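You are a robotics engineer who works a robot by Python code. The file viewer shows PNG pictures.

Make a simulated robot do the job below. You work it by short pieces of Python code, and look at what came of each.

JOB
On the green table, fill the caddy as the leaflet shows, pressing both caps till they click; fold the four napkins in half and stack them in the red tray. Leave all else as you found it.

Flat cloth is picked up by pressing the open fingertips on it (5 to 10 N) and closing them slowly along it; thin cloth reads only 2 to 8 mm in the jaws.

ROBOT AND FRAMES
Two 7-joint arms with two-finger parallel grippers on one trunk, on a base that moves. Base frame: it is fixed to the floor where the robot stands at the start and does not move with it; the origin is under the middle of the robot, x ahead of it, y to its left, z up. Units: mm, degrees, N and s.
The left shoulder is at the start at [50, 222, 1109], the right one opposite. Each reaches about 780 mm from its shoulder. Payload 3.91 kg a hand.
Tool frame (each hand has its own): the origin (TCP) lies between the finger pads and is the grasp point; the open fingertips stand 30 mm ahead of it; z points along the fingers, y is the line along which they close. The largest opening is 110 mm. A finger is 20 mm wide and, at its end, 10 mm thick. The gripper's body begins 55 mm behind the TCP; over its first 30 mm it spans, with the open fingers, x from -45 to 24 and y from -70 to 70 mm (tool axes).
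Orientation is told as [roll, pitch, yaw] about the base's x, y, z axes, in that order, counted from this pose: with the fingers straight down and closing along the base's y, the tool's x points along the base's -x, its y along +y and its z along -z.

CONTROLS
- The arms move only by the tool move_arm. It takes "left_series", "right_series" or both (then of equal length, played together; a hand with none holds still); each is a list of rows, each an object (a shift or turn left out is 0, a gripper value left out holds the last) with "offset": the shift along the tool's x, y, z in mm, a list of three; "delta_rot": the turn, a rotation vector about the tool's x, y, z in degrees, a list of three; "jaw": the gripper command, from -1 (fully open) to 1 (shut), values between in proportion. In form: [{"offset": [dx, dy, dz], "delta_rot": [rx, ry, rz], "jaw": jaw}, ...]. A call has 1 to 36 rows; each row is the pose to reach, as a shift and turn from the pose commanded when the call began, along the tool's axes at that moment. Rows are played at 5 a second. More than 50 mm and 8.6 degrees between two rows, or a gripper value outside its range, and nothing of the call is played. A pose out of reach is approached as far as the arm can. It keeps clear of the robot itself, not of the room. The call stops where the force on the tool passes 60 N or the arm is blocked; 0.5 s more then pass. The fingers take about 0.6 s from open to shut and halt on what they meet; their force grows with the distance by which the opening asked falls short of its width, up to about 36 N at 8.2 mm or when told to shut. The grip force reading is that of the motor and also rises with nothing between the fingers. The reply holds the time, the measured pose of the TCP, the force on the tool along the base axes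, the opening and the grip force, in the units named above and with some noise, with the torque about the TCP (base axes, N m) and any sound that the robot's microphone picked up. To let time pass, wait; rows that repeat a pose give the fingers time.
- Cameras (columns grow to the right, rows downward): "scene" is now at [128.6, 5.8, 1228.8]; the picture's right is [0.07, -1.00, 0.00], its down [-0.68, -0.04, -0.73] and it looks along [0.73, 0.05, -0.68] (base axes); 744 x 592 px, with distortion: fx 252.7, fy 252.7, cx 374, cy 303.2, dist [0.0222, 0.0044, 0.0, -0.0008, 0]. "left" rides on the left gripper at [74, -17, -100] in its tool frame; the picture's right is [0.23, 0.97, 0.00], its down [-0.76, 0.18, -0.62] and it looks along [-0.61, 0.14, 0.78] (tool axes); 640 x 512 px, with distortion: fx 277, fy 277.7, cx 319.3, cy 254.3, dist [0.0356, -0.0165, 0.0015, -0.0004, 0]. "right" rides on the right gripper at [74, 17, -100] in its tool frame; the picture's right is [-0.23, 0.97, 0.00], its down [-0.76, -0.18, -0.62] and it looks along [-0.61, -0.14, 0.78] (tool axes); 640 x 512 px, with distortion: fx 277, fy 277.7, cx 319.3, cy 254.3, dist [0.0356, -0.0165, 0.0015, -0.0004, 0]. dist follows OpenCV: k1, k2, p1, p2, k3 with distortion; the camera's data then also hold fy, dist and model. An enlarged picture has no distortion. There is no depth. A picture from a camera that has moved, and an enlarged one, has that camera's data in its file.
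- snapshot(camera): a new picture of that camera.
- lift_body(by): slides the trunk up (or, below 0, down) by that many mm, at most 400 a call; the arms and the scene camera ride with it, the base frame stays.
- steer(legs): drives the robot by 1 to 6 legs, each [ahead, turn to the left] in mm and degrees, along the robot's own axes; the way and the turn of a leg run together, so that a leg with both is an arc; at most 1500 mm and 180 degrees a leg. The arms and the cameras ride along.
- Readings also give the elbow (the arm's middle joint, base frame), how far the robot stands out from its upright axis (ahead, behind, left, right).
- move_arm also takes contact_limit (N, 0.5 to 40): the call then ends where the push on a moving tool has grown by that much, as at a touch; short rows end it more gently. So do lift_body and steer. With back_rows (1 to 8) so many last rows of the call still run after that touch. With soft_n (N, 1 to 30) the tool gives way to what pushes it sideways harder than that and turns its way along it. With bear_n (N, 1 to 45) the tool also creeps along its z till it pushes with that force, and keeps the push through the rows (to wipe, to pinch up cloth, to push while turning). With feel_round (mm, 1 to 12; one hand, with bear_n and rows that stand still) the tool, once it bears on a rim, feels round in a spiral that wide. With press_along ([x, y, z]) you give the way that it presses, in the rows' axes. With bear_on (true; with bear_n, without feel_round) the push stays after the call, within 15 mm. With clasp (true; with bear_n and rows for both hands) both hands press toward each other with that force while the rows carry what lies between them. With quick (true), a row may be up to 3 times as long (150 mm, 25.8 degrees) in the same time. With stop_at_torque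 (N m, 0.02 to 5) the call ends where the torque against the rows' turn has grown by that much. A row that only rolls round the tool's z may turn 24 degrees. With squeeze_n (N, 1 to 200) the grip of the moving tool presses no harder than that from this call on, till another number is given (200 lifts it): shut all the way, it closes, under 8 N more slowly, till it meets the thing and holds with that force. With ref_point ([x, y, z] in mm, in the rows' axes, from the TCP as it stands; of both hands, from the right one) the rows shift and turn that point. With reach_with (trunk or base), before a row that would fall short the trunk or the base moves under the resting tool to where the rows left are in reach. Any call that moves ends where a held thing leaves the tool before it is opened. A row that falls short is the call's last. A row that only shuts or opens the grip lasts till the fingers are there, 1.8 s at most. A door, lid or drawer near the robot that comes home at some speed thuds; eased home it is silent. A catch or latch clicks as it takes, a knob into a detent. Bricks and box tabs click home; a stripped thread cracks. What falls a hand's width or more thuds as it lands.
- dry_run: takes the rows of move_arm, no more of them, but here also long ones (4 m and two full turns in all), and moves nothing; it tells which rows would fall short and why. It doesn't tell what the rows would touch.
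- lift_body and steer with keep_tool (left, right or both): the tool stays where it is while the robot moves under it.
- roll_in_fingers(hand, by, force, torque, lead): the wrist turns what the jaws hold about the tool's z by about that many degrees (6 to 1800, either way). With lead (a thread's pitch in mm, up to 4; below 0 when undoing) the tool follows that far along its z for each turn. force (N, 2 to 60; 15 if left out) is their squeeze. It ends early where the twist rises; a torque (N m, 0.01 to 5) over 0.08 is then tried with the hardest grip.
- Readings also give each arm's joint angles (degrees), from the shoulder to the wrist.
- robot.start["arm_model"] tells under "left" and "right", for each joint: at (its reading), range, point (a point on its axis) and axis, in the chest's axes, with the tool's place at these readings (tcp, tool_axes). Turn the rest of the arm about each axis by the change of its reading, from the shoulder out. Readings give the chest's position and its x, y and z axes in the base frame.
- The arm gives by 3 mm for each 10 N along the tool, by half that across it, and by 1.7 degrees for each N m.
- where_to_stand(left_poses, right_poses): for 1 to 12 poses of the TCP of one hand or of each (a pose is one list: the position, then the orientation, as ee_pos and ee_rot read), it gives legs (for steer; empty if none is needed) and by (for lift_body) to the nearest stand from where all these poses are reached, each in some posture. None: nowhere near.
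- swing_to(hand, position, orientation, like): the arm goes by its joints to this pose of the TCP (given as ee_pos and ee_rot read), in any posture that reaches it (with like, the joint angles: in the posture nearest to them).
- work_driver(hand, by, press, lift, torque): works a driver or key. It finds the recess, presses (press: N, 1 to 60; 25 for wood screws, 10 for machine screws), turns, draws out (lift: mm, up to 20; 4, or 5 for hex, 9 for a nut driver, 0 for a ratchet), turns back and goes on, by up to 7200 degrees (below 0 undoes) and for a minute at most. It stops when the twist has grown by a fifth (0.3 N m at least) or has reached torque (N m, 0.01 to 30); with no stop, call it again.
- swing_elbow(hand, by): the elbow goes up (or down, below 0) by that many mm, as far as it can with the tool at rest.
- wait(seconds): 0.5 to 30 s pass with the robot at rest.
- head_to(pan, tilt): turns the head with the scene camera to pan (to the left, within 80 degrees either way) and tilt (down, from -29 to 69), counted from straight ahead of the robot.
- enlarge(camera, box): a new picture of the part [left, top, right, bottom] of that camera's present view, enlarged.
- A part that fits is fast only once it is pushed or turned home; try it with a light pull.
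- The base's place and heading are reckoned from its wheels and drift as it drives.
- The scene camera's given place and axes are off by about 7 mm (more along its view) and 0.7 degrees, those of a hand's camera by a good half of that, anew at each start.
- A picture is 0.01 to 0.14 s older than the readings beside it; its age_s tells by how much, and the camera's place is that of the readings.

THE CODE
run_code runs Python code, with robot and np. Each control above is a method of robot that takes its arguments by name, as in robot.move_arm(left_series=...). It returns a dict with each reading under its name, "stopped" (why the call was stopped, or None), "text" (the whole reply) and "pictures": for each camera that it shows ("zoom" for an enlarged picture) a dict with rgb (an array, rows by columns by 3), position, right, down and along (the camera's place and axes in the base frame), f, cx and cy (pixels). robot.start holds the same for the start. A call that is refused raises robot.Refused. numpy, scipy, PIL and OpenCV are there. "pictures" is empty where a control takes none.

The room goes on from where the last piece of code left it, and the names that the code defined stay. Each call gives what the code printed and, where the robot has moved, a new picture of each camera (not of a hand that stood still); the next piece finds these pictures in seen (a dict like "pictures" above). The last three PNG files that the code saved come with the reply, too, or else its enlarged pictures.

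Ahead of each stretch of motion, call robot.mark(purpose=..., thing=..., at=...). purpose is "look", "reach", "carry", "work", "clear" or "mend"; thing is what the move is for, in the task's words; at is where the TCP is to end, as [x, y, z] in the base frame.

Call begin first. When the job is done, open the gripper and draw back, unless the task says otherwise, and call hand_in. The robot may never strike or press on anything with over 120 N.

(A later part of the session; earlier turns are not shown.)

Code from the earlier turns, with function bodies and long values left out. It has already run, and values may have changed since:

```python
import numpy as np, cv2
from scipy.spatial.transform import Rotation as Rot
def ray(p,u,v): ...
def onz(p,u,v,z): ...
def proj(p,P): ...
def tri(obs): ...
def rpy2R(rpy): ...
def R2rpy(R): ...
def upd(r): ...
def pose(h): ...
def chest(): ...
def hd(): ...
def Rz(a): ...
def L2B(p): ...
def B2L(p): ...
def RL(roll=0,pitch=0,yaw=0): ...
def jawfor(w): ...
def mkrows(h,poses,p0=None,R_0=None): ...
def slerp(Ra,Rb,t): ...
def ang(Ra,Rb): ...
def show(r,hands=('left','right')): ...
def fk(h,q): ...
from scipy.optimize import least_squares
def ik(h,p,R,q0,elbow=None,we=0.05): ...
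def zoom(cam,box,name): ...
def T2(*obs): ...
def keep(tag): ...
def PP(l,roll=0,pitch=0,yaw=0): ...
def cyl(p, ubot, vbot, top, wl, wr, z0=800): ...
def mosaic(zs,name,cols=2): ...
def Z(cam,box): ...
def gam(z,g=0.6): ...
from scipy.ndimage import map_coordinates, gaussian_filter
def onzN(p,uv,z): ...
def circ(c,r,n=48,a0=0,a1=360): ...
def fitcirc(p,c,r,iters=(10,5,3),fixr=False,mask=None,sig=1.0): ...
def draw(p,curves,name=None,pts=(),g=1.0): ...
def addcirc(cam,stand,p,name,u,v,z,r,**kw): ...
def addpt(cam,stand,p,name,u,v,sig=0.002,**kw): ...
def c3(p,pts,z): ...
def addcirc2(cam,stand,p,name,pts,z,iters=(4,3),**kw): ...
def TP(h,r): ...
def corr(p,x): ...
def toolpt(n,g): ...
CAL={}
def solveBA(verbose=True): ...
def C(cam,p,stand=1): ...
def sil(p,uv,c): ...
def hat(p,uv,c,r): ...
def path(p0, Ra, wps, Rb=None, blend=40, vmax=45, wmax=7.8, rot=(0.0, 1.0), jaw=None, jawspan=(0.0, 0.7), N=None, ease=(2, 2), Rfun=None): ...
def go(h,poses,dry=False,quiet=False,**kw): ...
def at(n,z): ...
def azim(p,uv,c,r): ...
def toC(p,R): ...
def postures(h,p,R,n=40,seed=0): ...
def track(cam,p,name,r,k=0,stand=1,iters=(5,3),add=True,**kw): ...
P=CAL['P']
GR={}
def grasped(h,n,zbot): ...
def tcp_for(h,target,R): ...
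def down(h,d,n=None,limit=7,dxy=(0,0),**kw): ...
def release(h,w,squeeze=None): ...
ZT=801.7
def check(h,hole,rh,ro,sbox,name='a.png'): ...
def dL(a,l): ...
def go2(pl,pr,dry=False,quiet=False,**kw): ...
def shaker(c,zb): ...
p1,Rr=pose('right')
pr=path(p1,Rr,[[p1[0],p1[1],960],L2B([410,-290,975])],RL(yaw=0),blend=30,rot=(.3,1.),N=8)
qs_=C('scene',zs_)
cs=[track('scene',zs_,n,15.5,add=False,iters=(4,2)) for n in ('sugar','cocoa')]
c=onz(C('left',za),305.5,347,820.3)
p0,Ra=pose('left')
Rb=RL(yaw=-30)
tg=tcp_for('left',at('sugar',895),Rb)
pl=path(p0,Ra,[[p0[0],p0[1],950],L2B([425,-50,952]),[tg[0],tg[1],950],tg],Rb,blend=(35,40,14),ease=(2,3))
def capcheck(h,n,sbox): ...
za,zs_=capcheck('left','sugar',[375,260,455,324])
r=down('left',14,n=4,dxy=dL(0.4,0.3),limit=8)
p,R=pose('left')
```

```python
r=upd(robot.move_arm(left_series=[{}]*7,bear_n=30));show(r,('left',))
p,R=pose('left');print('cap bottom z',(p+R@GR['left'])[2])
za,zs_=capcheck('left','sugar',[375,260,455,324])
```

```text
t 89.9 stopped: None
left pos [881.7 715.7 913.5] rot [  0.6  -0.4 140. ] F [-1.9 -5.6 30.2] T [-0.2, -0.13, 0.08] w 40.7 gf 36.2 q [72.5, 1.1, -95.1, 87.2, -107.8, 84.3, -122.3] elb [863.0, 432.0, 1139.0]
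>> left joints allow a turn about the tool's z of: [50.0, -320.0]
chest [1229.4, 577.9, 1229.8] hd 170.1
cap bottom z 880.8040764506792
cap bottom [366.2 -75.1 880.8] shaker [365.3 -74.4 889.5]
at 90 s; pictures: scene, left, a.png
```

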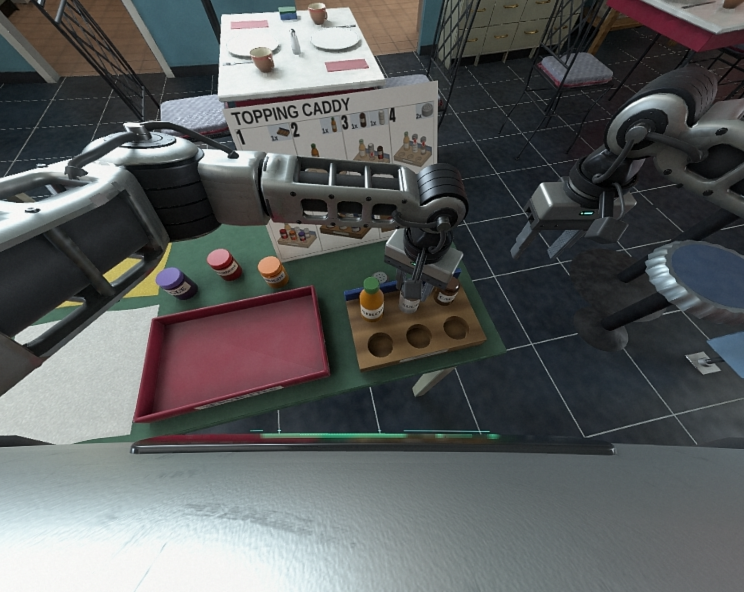

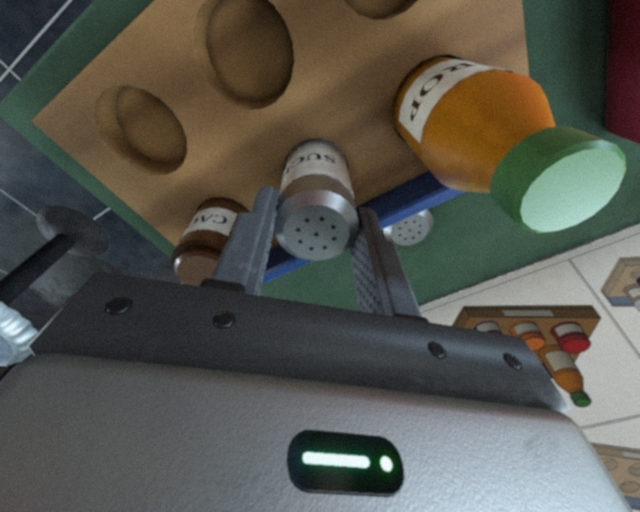

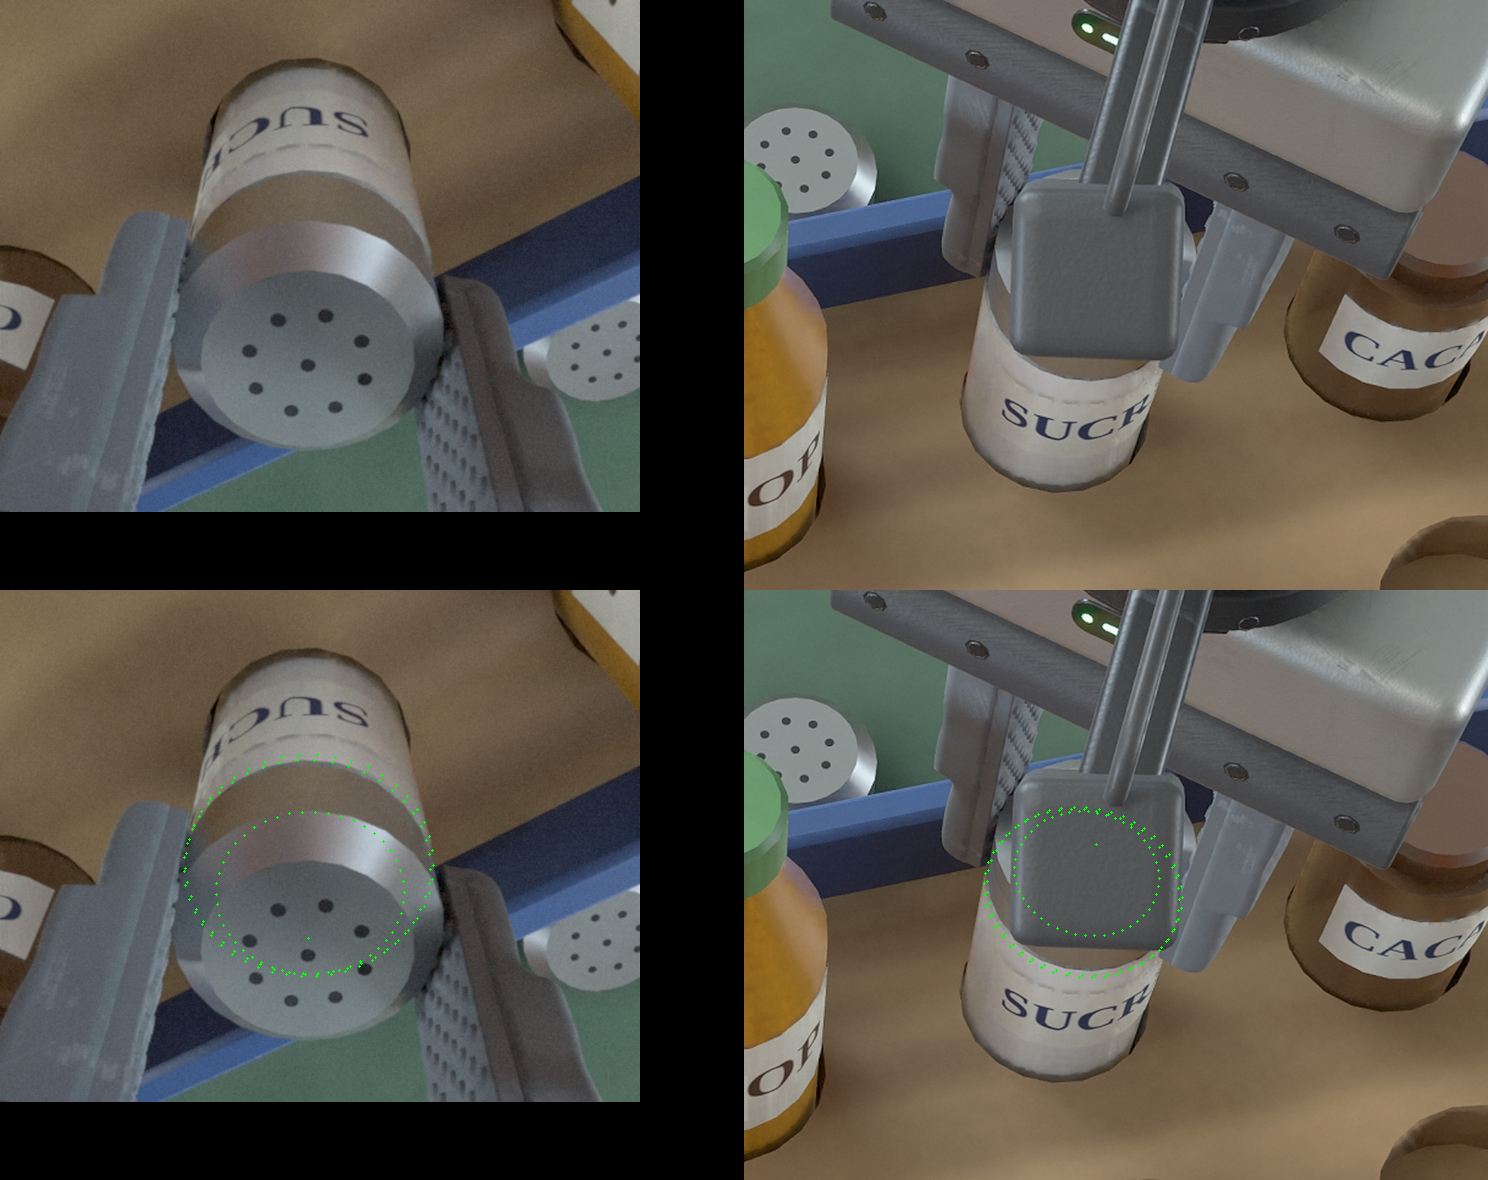

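```python
print(r['text'])
z1_=Z('left',[265,150,371,235]); z2_=Z('scene',[395,290,430,318])
mosaic([gam(z1_,.8),gam(z2_,.8)],'a.png')
```

```text
time: 89.9
left_ee_pos: [881.7, 715.7, 913.5]
left_ee_rot: [0.6, -0.4, 140.0]
left_contact_force: [-1.9, -5.6, 30.2]
left_mean force: [-1.17, -3.7, 20.85]
left_wrist_torque: [-0.2, -0.13, 0.08]
left_grip_width: 40.7
left_gripper_force: 36.2
left_joint angles: [72.5, 1.1, -95.1, 87.2, -107.8, 84.3, -122.3]
left_elbow: [863.0, 432.0, 1139.0]
right_ee_pos: [875.3, 934.3, 976.1]
right_ee_rot: [-0.4, -0.2, 170.4]
right_contact_force: [-1.0, -0.3, 1.3]
right_mean force: [-0.9, -0.15, 1.16]
right_wrist_torque: [-0.07, -0.18, -0.17]
right_grip_width: 56.1
right_gripper_force: 0.0
right_joint angles: [53.8, 60.2, -57.5, 109.4, -106.4, 95.8, -136.9]
right_elbow: [1124.0, 1076.0, 1142.0]
left joints allow a turn about the tool's z of: [50.0, -320.0]
trunk travel left (down, up): [-472.0, 11.0]
robot x, y, heading: [1228.8, 580.2, 170.0]
stands out: [460.0, 290.0, 290.0, 540.0]
chest position: [1229.4, 577.9, 1229.8]
chest axes: [[-0.9851, 0.172, 0.002], [-0.172, -0.9851, -0.001], [0.0018, -0.0013, 1.0]]
head pan, tilt: [0.0, 62.0]
at 90 s; pictures: a.png
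```

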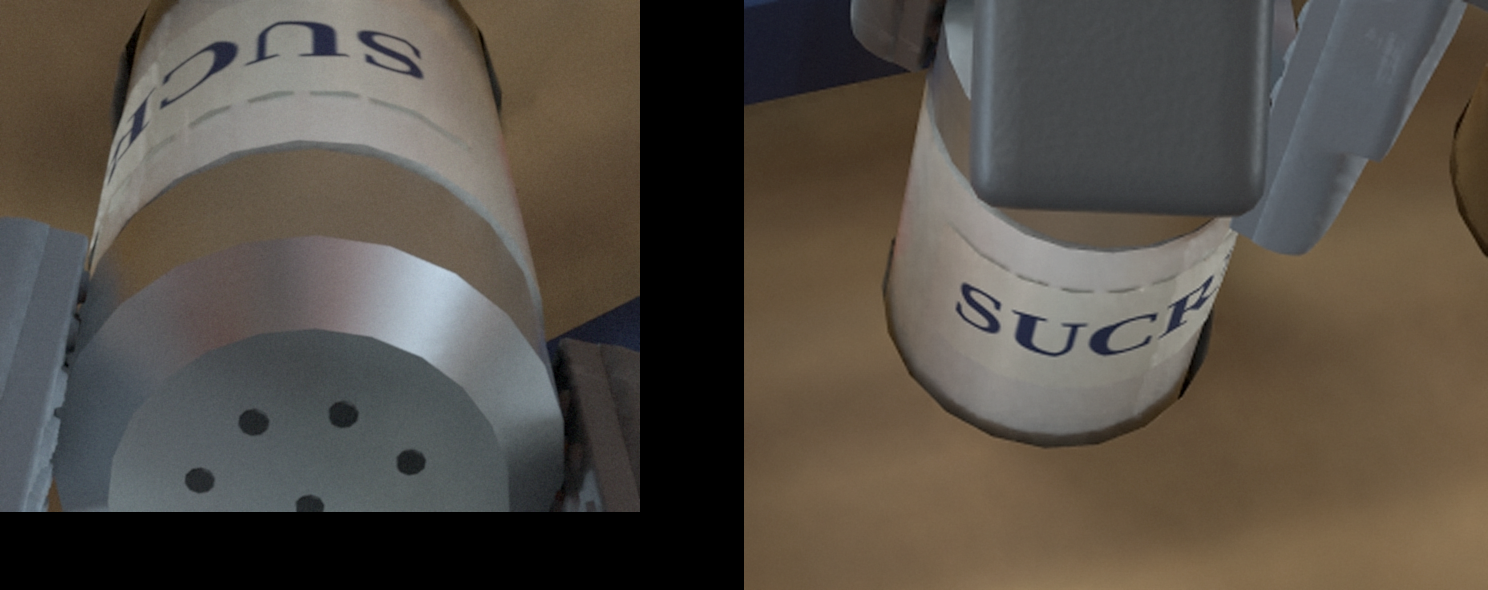

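```python
r=release('left',54);show(r,('left',))
top=at('sugar',939.5)
p0,Ra=pose('left')
r=go('left',[((p0+top)/2,RL(yaw=-30)),(top,RL(yaw=-30))],quiet=True)
r=upd(robot.move_arm(left_series=[{'jaw':1}]));show(r,('left',))
r=upd(robot.move_arm(left_series=[{}]*8,bear_n=42));show(r,('left',))
za,zs_=Z('left',[220,120,420,280]),Z('scene',[375,260,455,324]);mosaic([gam(za,.8),gam(zs_,.8)],'a.png')
```

```text
t 91.4 stopped: None
left pos [881.4 716.6 914.4] rot [  0.6  -0.4 139.9] F [-1.2  0.7 -0.5] T [-0.09, -0.13, 0.01] w 53.8 gf 0.0 q [72.8, 1.1, -95.1, 87.6, -107.6, 84.4, -122.0] elb [863.0, 432.0, 1140.0]
>> left joints allow a turn about the tool's z of: [50.0, -320.0]
chest [1227.7, 579.1, 1229.6] hd 170.1
t 92.8 stopped: None
left pos [882.4 712.3 925.2] rot [ -0.4   0.2 140.4] F [-0.8  0.1 -0.6] T [0.05, -0.09, -0.06] w 39.7 gf 36.4 q [73.6, 2.4, -93.9, 89.2, -106.0, 85.2, -121.6] elb [860.0, 425.0, 1144.0]
>> left joints allow a turn about the tool's z of: [50.0, -310.0]
chest [1227.7, 579.1, 1229.6] hd 170.1
t 94.6 stopped: None
left pos [883.1 713.5 922.7] rot [ -0.2  -0.3 140.3] F [ 1.2 -7.2 40.7] T [-0.14, -0.09, -0.03] w 39.5 gf 35.8 q [73.3, 2.0, -94.3, 88.5, -106.6, 84.7, -121.8] elb [861.0, 427.0, 1143.0]
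>> left joints allow a turn about the tool's z of: [50.0, -320.0]
>> heard: snap
chest [1230.2, 577.6, 1229.7] hd 170.1
at 95 s; pictures: scene, left, a.png
```

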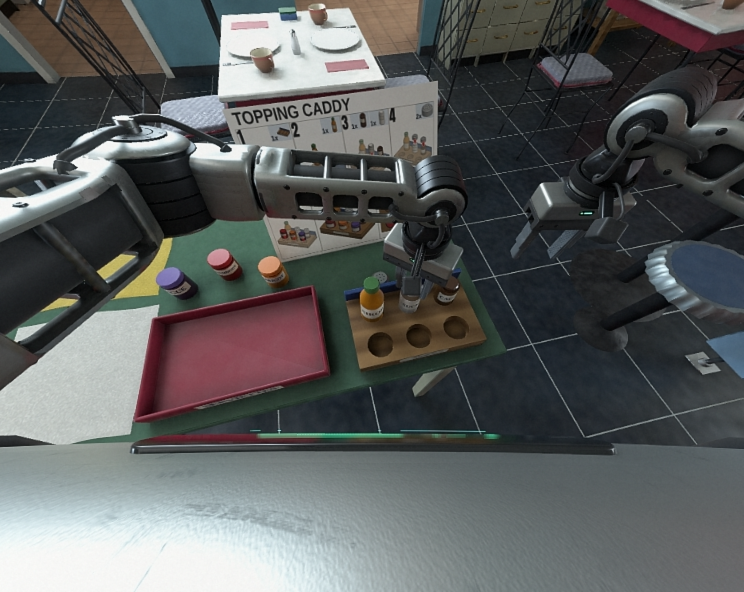

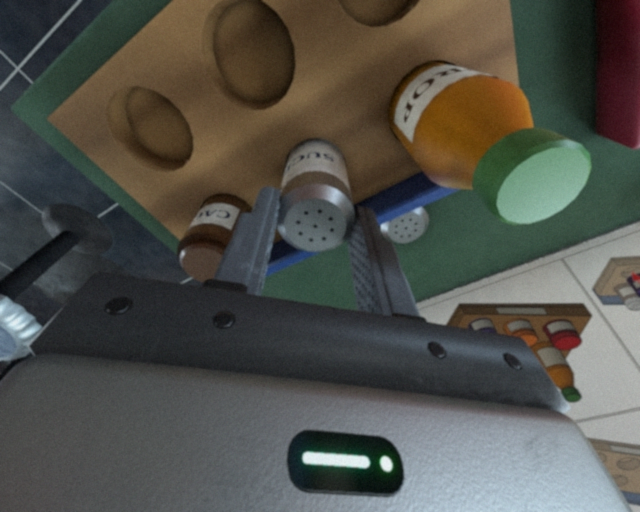

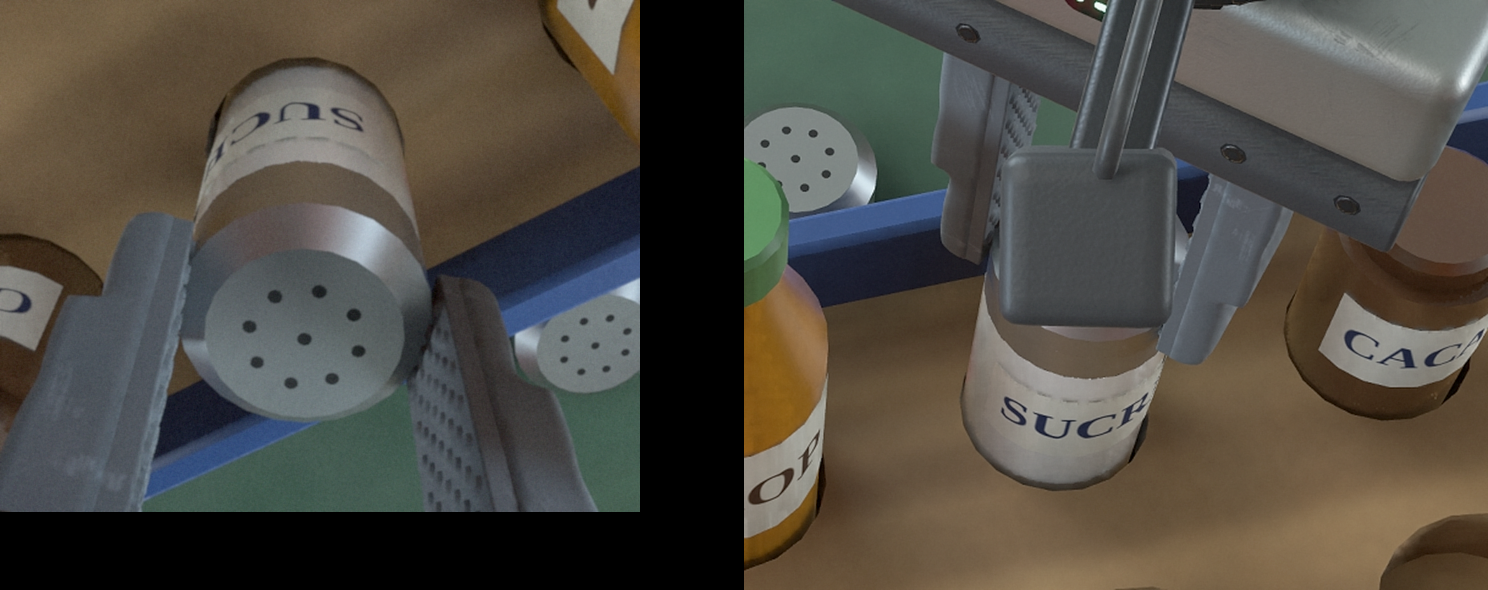

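```python
s=robot.snapshot(camera='left'); print(s.keys()); print(s['text'])
```

```text
dict_keys(['stopped', 'text', 'taken', 'pictures'])
taken
at 95 s; pictures: none, as the robot has not moved
```

```python
def rel(h,ds,**kw):
    p,R=pose(h); return go(h,[(p+np.array(d,float),R) for d in ds],**kw)
r=rel('left',[[0,0,8],[0,0,16],[0,0,23]])
za,zs2_=Z('left',[220,120,420,280]),Z('scene',[375,260,455,324]);mosaic([gam(za,.8),gam(zs2_,.8)],'a.png')
```

```text
t 95.6 stopped: None
left pos [882.4 712.1 926.9] rot [ -0.4   0.2 140.4] F [ 0.5 -0.5 -1.7] T [0.17, 0.07, -0.18] w 39.5 gf 36.0 q [73.9, 2.5, -93.9, 89.5, -105.7, 85.2, -121.5] elb [860.0, 425.0, 1146.0]
>> left joints allow a turn about the tool's z of: [50.0, -310.0]
chest [1227.7, 579.2, 1229.4] hd 170.1
local [363.  -71.5 926.9]
at 96 s; pictures: scene, left, a.png
```

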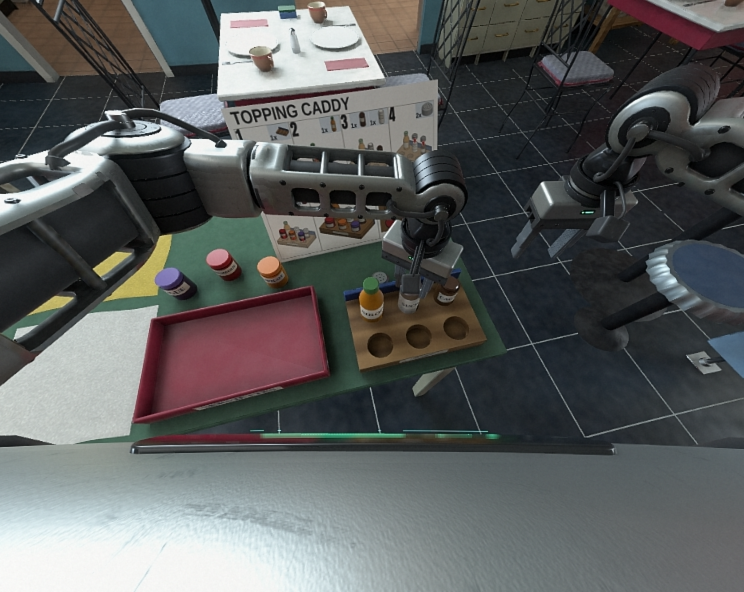

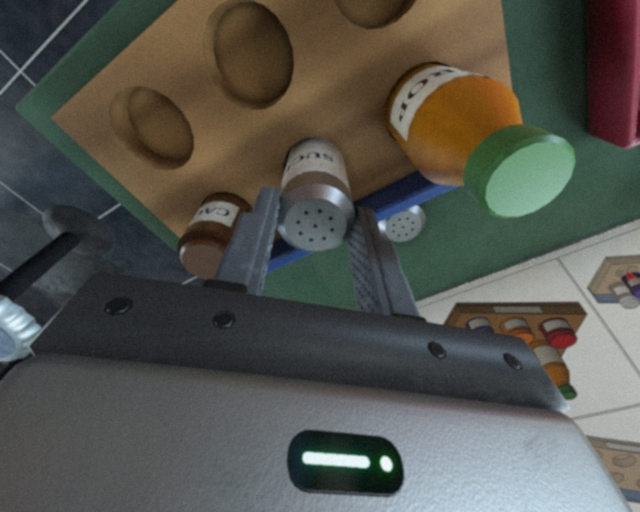

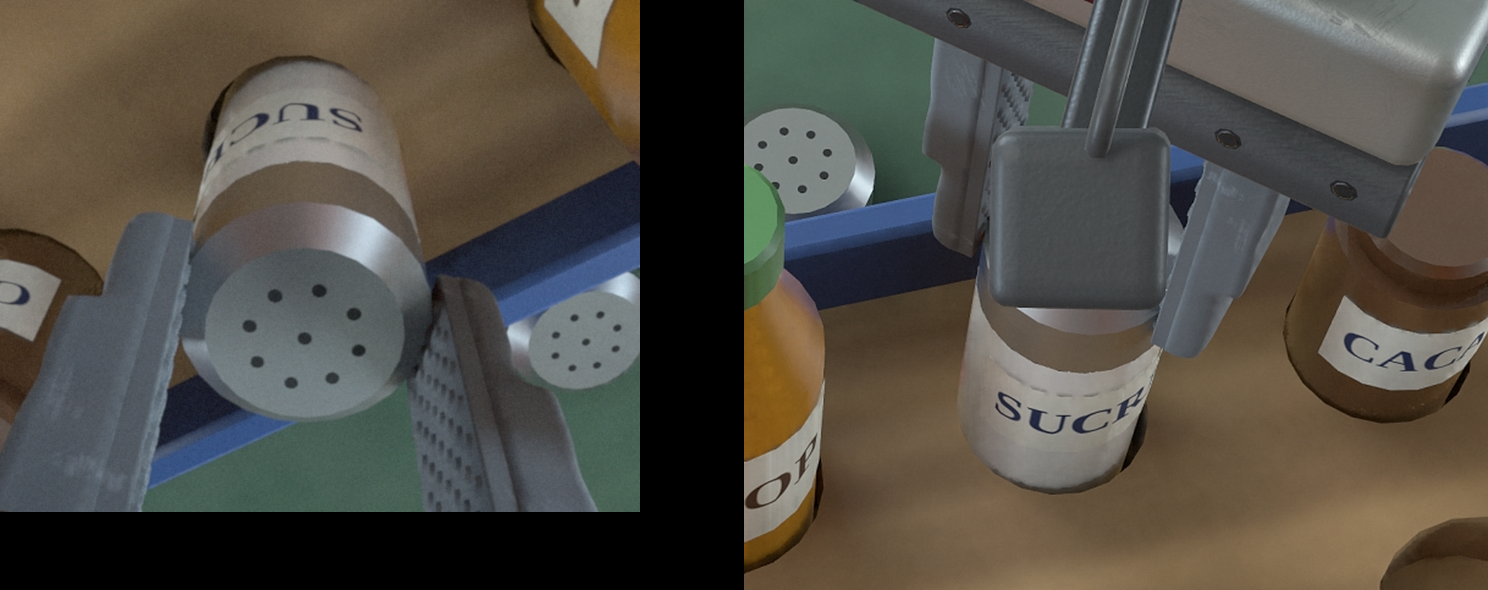

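```python
r=rel('left',[[0.3,0.7,-3.4]],quiet=True)
robot.mark(purpose='clear',thing='first cap',at=at('red',960).tolist())
r=release('left',56);show(r,('left',))
p0,Ra=pose('left'); p1,Rr=pose('right')
pl=path(p0,Ra,[[p0[0],p0[1],995],at('red',995),at('red',945)],RL(yaw=26),blend=(25,45),rot=(.15,1.),jaw=(jawfor(56),jawfor(72)),jawspan=(.3,.8),N=15)
pr=[(p1,Rr)]*3+path(p1,Rr,[at('cap2',985),at('cap2',925)],RL(yaw=-35),blend=40,rot=(0,.85),N=12)
robot.mark(purpose='reach',thing='second cap',at=at('cap2',838.7).tolist())
if 'every' in go2(pl,pr,dry=True): r=go2(pl,pr)
za=Z('right',[220,70,420,230]); zb_=Z('left',[220,70,420,230]); zs_=Z('scene',[345,255,475,359])
mosaic([draw(C('right',za),[P['cap2'][None]]),draw(C('left',zb_),[circ(P['red'],23.1)]),zs_],'a.png')
```

```text
t 96.8 stopped: None
left pos [883.3 712.9 923.5] rot [ -0.3   0.2 140.4] F [ 1.  -0.7 -0.4] T [0.2, 0.14, -0.08] w 56.5 gf 0.0 q [73.6, 2.2, -94.3, 89.1, -106.0, 84.9, -121.4] elb [860.0, 426.0, 1144.0]
>> left joints allow a turn about the tool's z of: [50.0, -310.0]
chest [1227.7, 579.1, 1229.6] hd 170.1
15 rows: every row is in reach
t 100.2 stopped: None
left pos [709.1 318.2 945.1] rot [   0.2    0.1 -164.1] F [-0.3  0.3 -0.9] T [0.03, -0.07, 0.08] w 72.9 gf 0.1 q [73.3, 59.8, -84.5, 89.3, -98.3, 81.1, -124.4] elb [940.0, 153.0, 1183.0]
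right pos [796.7 668.  924.7] rot [  0.1   0.  135.1] F [-0.4 -0.1  1.6] T [0.08, 0.01, -0.28] w 56.1 gf 0.1 q [63.7, 13.8, -76.8, 85.7, -115.9, 93.8, -77.0] elb [964.0, 904.0, 1103.0]
>> left joints allow a turn about the tool's z of: [40.0, -300.0]
>> right joints allow a turn about the tool's z of: [270.0, -100.0]
chest [1227.7, 579.1, 1229.3] hd 170.1
local [466.  346.3 945.1] [439.9 -13.4 924.7]
at 100 s; pictures: scene, right, left, a.png
```

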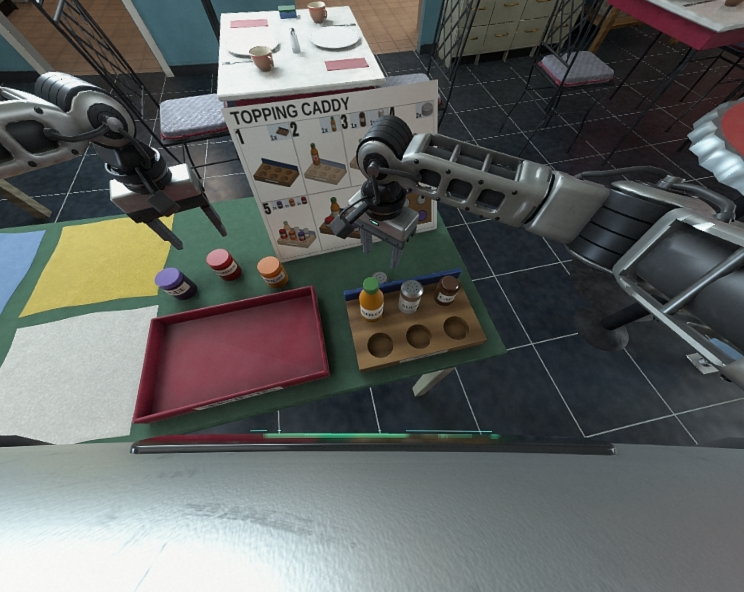

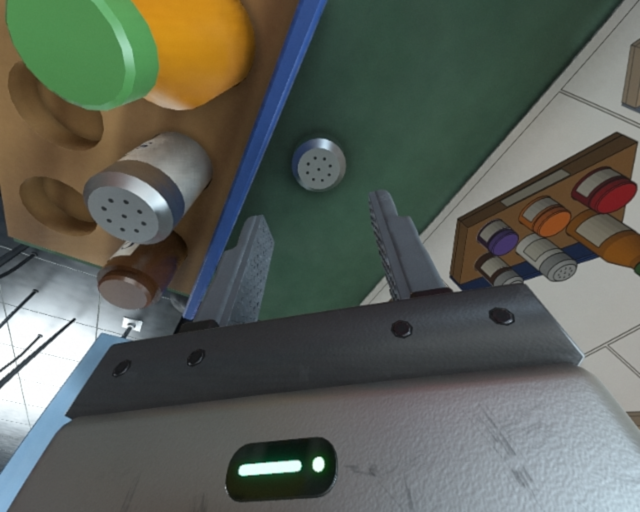

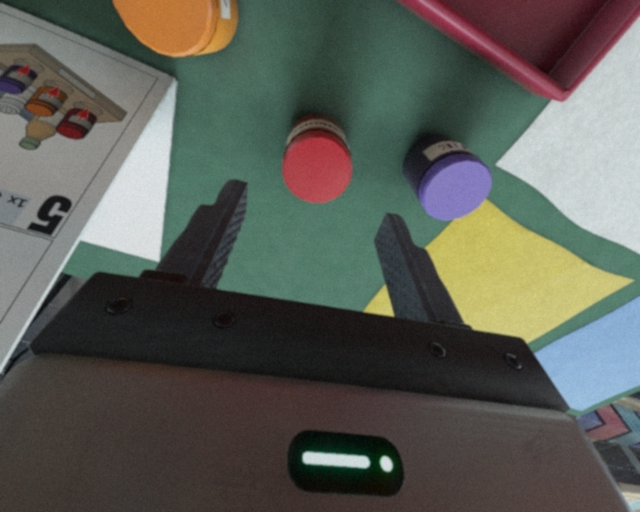

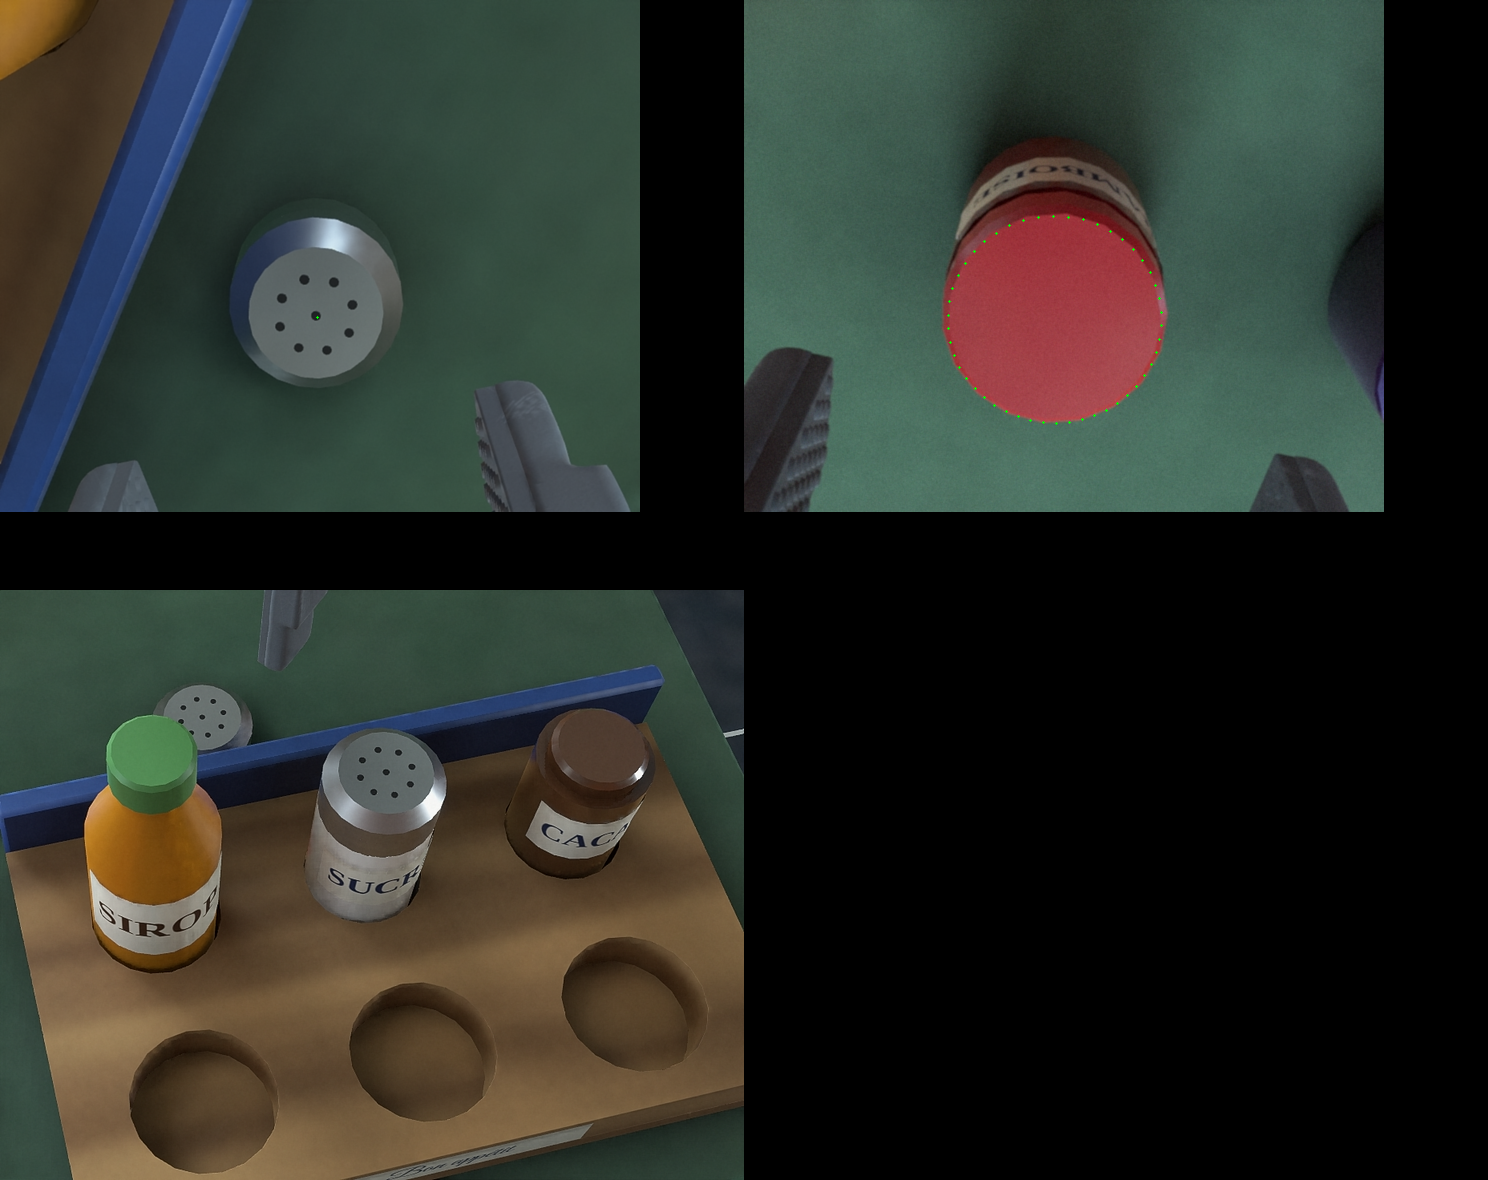

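```python
keep('t100')
p0,Ra=pose('right')
r=go('right',path(p0,Ra,[at('cap2',838.7)+[*dL(-.3,.2),0]],RL(yaw=-35),vmax=30,ease=(1,3)))
r=upd(robot.move_arm(right_series=[{'jaw':1}],squeeze_n=200));show(r,('right',))
assert 38<r['right_grip_width']<44
def dotcentre(h,c0):
    z=Z(h,[250,150,390,262]); q=C(h,z); u,v=proj(q,c0)[0]; g=gaussian_filter(z['rgb'].astype(float).mean(2),3)
    u0,v0=int(u),int(v); w=g[v0-25:v0+26,u0-25:u0+26]; j,i=np.unravel_index(w.argmin(),w.shape); return onz(q,u0-25+i,v0-25+j,c0[2])
c=dotcentre('right',P['cap2']); p,R=pose('right'); GR['right']=R.T@(np.array([c[0],c[1],ZT])-p); print(GR['right'],B2L(c))
assert np.abs(GR['right'][:2]).max()<3
CAL['P']['cocoa']=L2B([382.1,-151.6,889.5])
p0,Ra=pose('right'); Rb=RL(yaw=-15)
tg=tcp_for('right',at('cocoa',895),Rb)
robot.mark(purpose='carry',thing='second cap',at=tcp_for('right',at('cocoa',889),Rb).tolist())
pl=path(p0,Ra,[[p0[0],p0[1],955],[tg[0],tg[1],957],tg],Rb,blend=(25,18),rot=(.42,1.),ease=(2,3))
if 'every' in go('right',pl,dry=True): r=go('right',pl)
za,zs_=capcheck('right','cocoa',[410,255,490,319])
```

```text
t 101.6 stopped: None
right pos [796.1 669.1 838.2] rot [  0.    0.1 135.2] F [0.6 1.2 1.4] T [-0.02, 0.18, -0.03] w 56.1 gf 0.0 q [57.5, 11.6, -82.0, 76.0, -121.1, 83.2, -81.1] elb [977.0, 890.0, 1073.0]
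>> right joints allow a turn about the tool's z of: [270.0, -90.0]
chest [1227.7, 579.1, 1229.3] hd 170.1
local [440.6 -14.4 838.2]
t 102.6 stopped: None
right pos [795.9 668.9 838.6] rot [  0.    0.1 135.2] F [0.7 1.3 1.4] T [-0.07, 0.19, -0.05] w 40.5 gf 35.3 q [57.5, 11.6, -82.0, 76.0, -121.1, 83.2, -81.1] elb [977.0, 890.0, 1073.0]
>> right joints allow a turn about the tool's z of: [270.0, -90.0]
chest [1227.7, 579.1, 1229.3] hd 170.1
[ 0.7 -0.2 36.9] [440.  -13.9 820.3]
9 rows: every row is in reach
t 104.8 stopped: None
right pos [877.2 794.2 932.1] rot [ -0.1   0.1 155.2] F [-0.5 -0.4  0.7] T [0.08, 0.03, -0.07] w 40.5 gf 36.1 q [59.6, 42.6, -75.1, 113.0, -112.6, 92.7, -98.2] elb [1049.0, 1026.0, 1116.0]
>> right joints allow a turn about the tool's z of: [280.0, -80.0]
chest [1227.7, 579.1, 1229.4] hd 170.1
local [ 382.3 -151.6  932.1]
cap bottom [ 381.5 -151.7  895.2] shaker [ 382.1 -151.6  889.5]
at 105 s; pictures: scene, right, a.png
```

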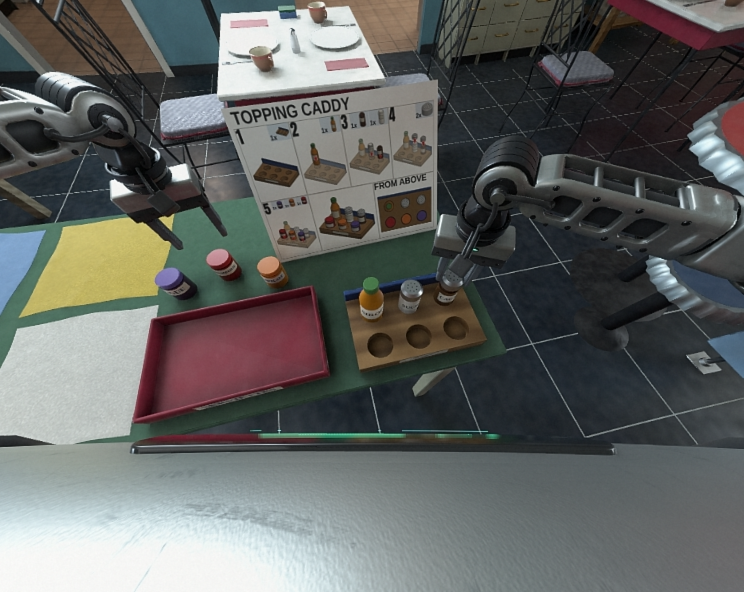

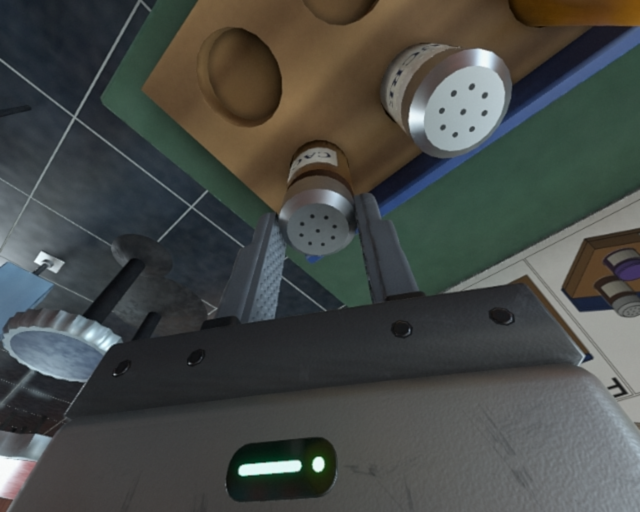

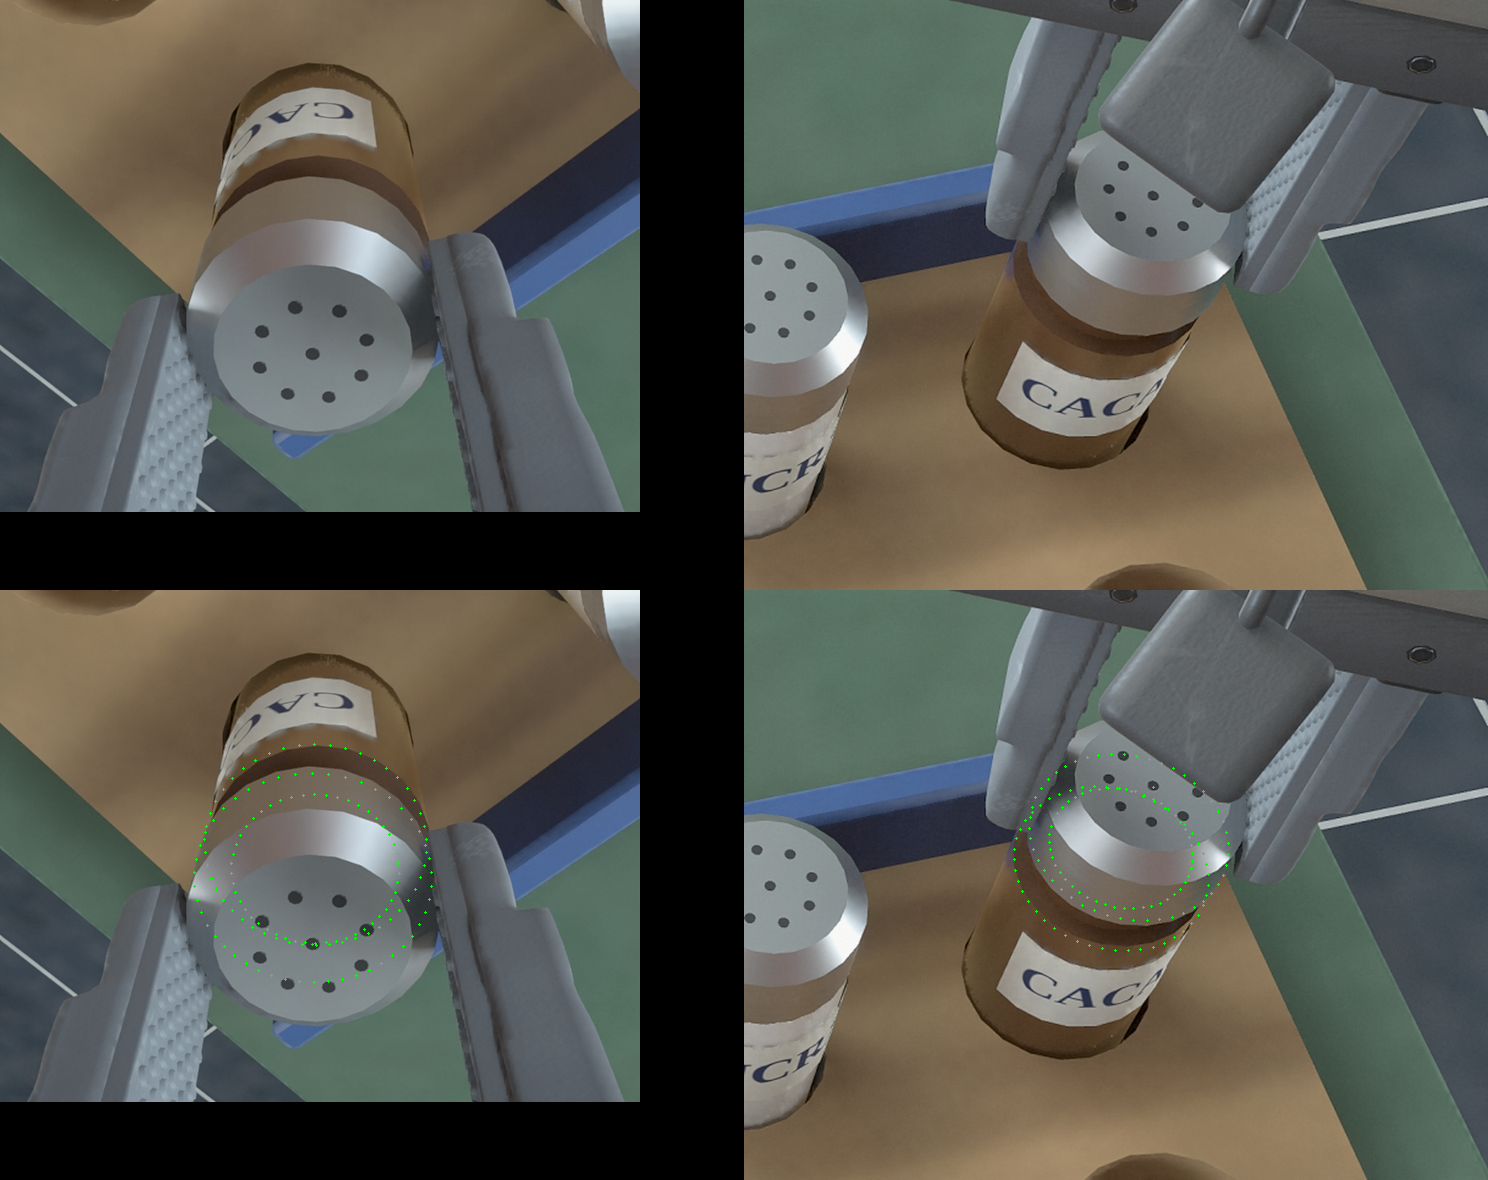

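```python
def dots(z,uv):
    g=gaussian_filter(z['rgb'].astype(float).mean(2),1); out=[]
    for u,v in uv:
        u,v=int(u),int(v); w=g[v-11:v+12,u-11:u+12]; m=np.clip(np.median(w)*0.8-w,0,None); yy,xx=np.mgrid[-11:12,-11:12]; out.append([u+(m*xx).sum()/m.sum(),v+(m*yy).sum()/m.sum()])
    return np.array(out)
D1=dots(za,[(312,353),(295,307),(339,311),(366,340),(361,375),(328,397),(287,393),(260,367),(262,331)]); qa=C('right',za)
p,R=pose('right'); f=p+R@GR['right']+[0,0,18.6]
def model(x):
    t=np.radians(x[4]-np.arange(8)*45*sg); L=np.r_[[[0,0,0]],np.stack([np.cos(t),np.sin(t),0*t],1)*x[5]]
    return Rot.from_rotvec(np.radians([x[2],x[3],0])).apply(L)+f+[x[0],x[1],0]
best=None
for sg in (1,-1):
    for a0 in range(0,360,45):
        s=least_squares(lambda x:(proj(qa,model(x))-D1).ravel(),[0,0,0,0,a0,8.5])
        if abs(s.x[2])<20 and abs(s.x[3])<20 and (best is None or s.cost<best.cost): best=s
print(best.x,best.cost, 'normal (local)',np.degrees(Rz(-hd())@Rot.from_rotvec(np.radians([best.x[2],best.x[3],0])).apply([0,0,1])))
```

```text
[ -0.   -0.1  -0.   -0.3 -20.6   9. ] 0.011480579466541862 normal (local) [ 0.3  0.  57.3]
at 105 s; pictures: none, as the robot has not moved
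```

```python
robot.mark(purpose='work',thing='second cap, press on the cocoa shaker',at=tcp_for('right',at('cocoa',883),Rb).tolist())
r=down('right',8,n=2,dxy=dL(0.4,0.1),limit=8)
r=upd(robot.move_arm(right_series=[{}]*8,bear_n=42));show(r,('right',))
p,R=pose('right');print('cap bottom z',(p+R@GR['right'])[2])
za,zs_=Z('right',[220,120,420,280]),Z('scene',[410,255,490,319]);mosaic([gam(za,.8),gam(zs_,.8)],'a.png')
```

```text
t 105.6 stopped: None
right pos [876.2 794.3 924.2] rot [ -0.1   0.1 155.1] F [0.1 0.2 0.9] T [0.08, 0.15, -0.27] w 40.5 gf 36.0 q [59.0, 42.4, -75.6, 112.2, -113.5, 91.8, -98.4] elb [1050.0, 1025.0, 1114.0]
>> right joints allow a turn about the tool's z of: [280.0, -80.0]
chest [1227.7, 579.2, 1229.4] hd 170.1
local [ 383.3 -151.4  924.2]
t 107.4 stopped: None
right pos [875.9 794.8 914.7] rot [  0.   -0.5 155.2] F [ 5.8  6.1 42.9] T [0.0, -0.39, -0.3] w 40.7 gf 35.9 q [58.0, 42.1, -76.2, 111.0, -115.0, 90.3, -99.2] elb [1051.0, 1024.0, 1110.0]
>> right joints allow a turn about the tool's z of: [290.0, -80.0]
>> heard: snap
chest [1230.6, 578.2, 1229.6] hd 170.1
cap bottom z 877.793922159451
at 107 s; pictures: scene, right, a.png
```

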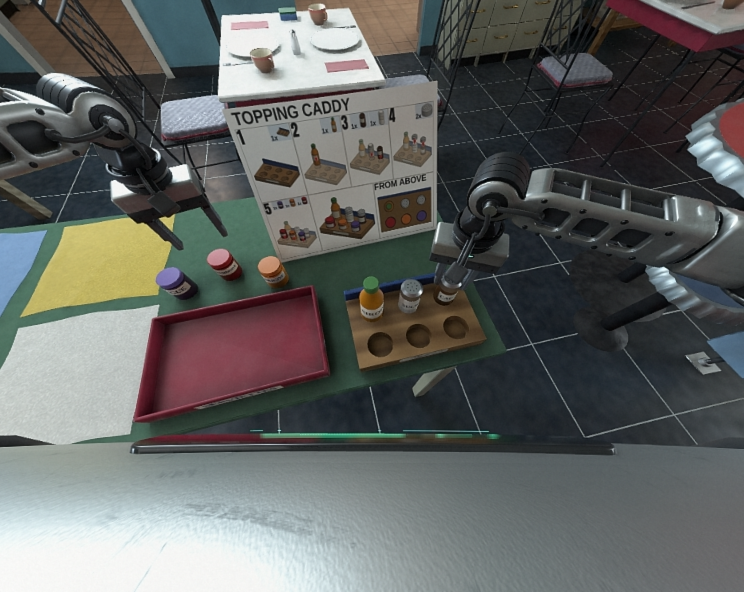

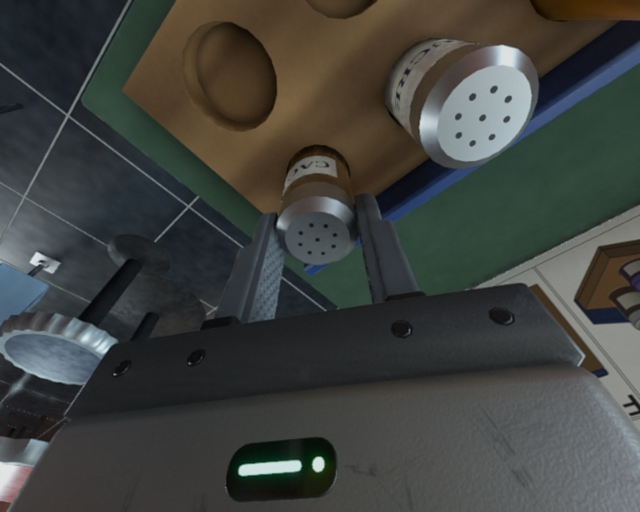

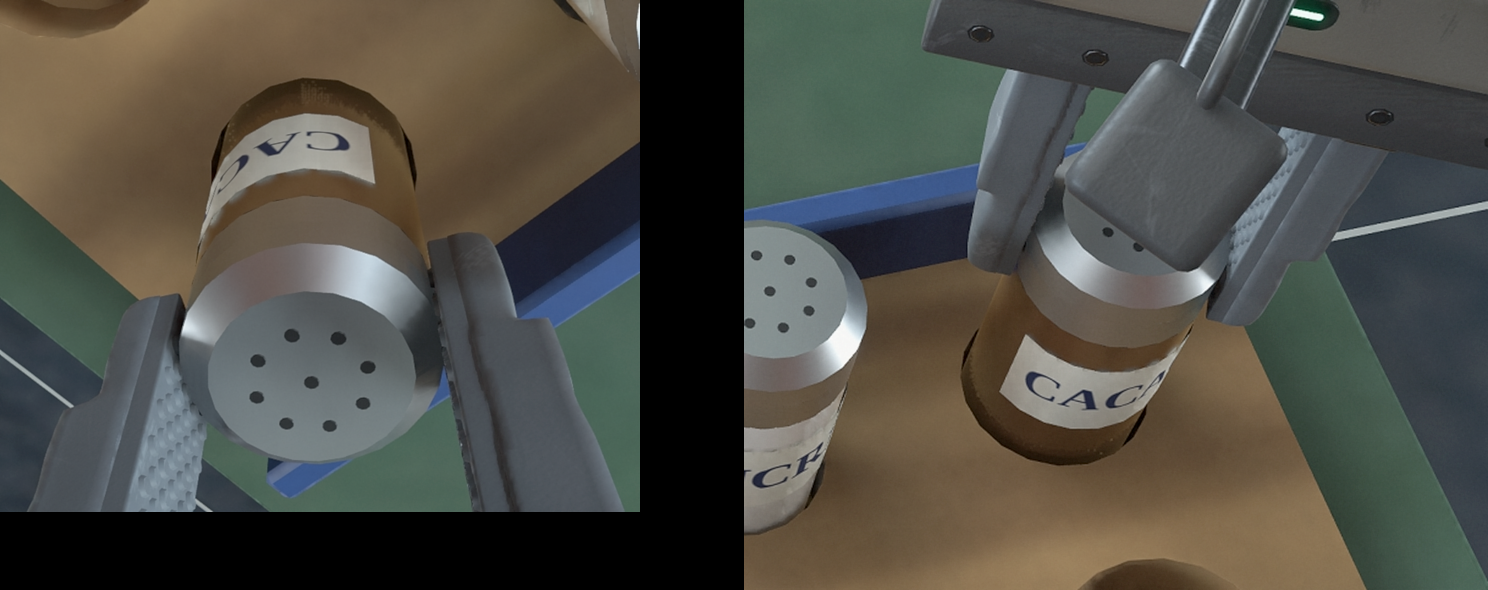

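```python
r=rel('right',[[0,0,8],[0,0,17],[0,0,24.5]])
za,zs_=Z('right',[220,120,420,280]),Z('scene',[410,255,490,319]);mosaic([gam(za,.8),gam(zs_,.8)],'a.png')
```

```text
t 108.4 stopped: None
right pos [876.8 794.5 920. ] rot [ -0.1   0.1 155.1] F [-0.7  0.9  0.1] T [-0.06, -0.06, -0.38] w 40.7 gf 35.3 q [58.6, 42.4, -75.9, 112.0, -113.9, 91.3, -98.6] elb [1050.0, 1025.0, 1112.0]
>> right joints allow a turn about the tool's z of: [280.0, -80.0]
chest [1227.7, 579.1, 1229.2] hd 170.1
local [ 382.7 -151.8  920. ]
at 108 s; pictures: scene, right, a.png
```

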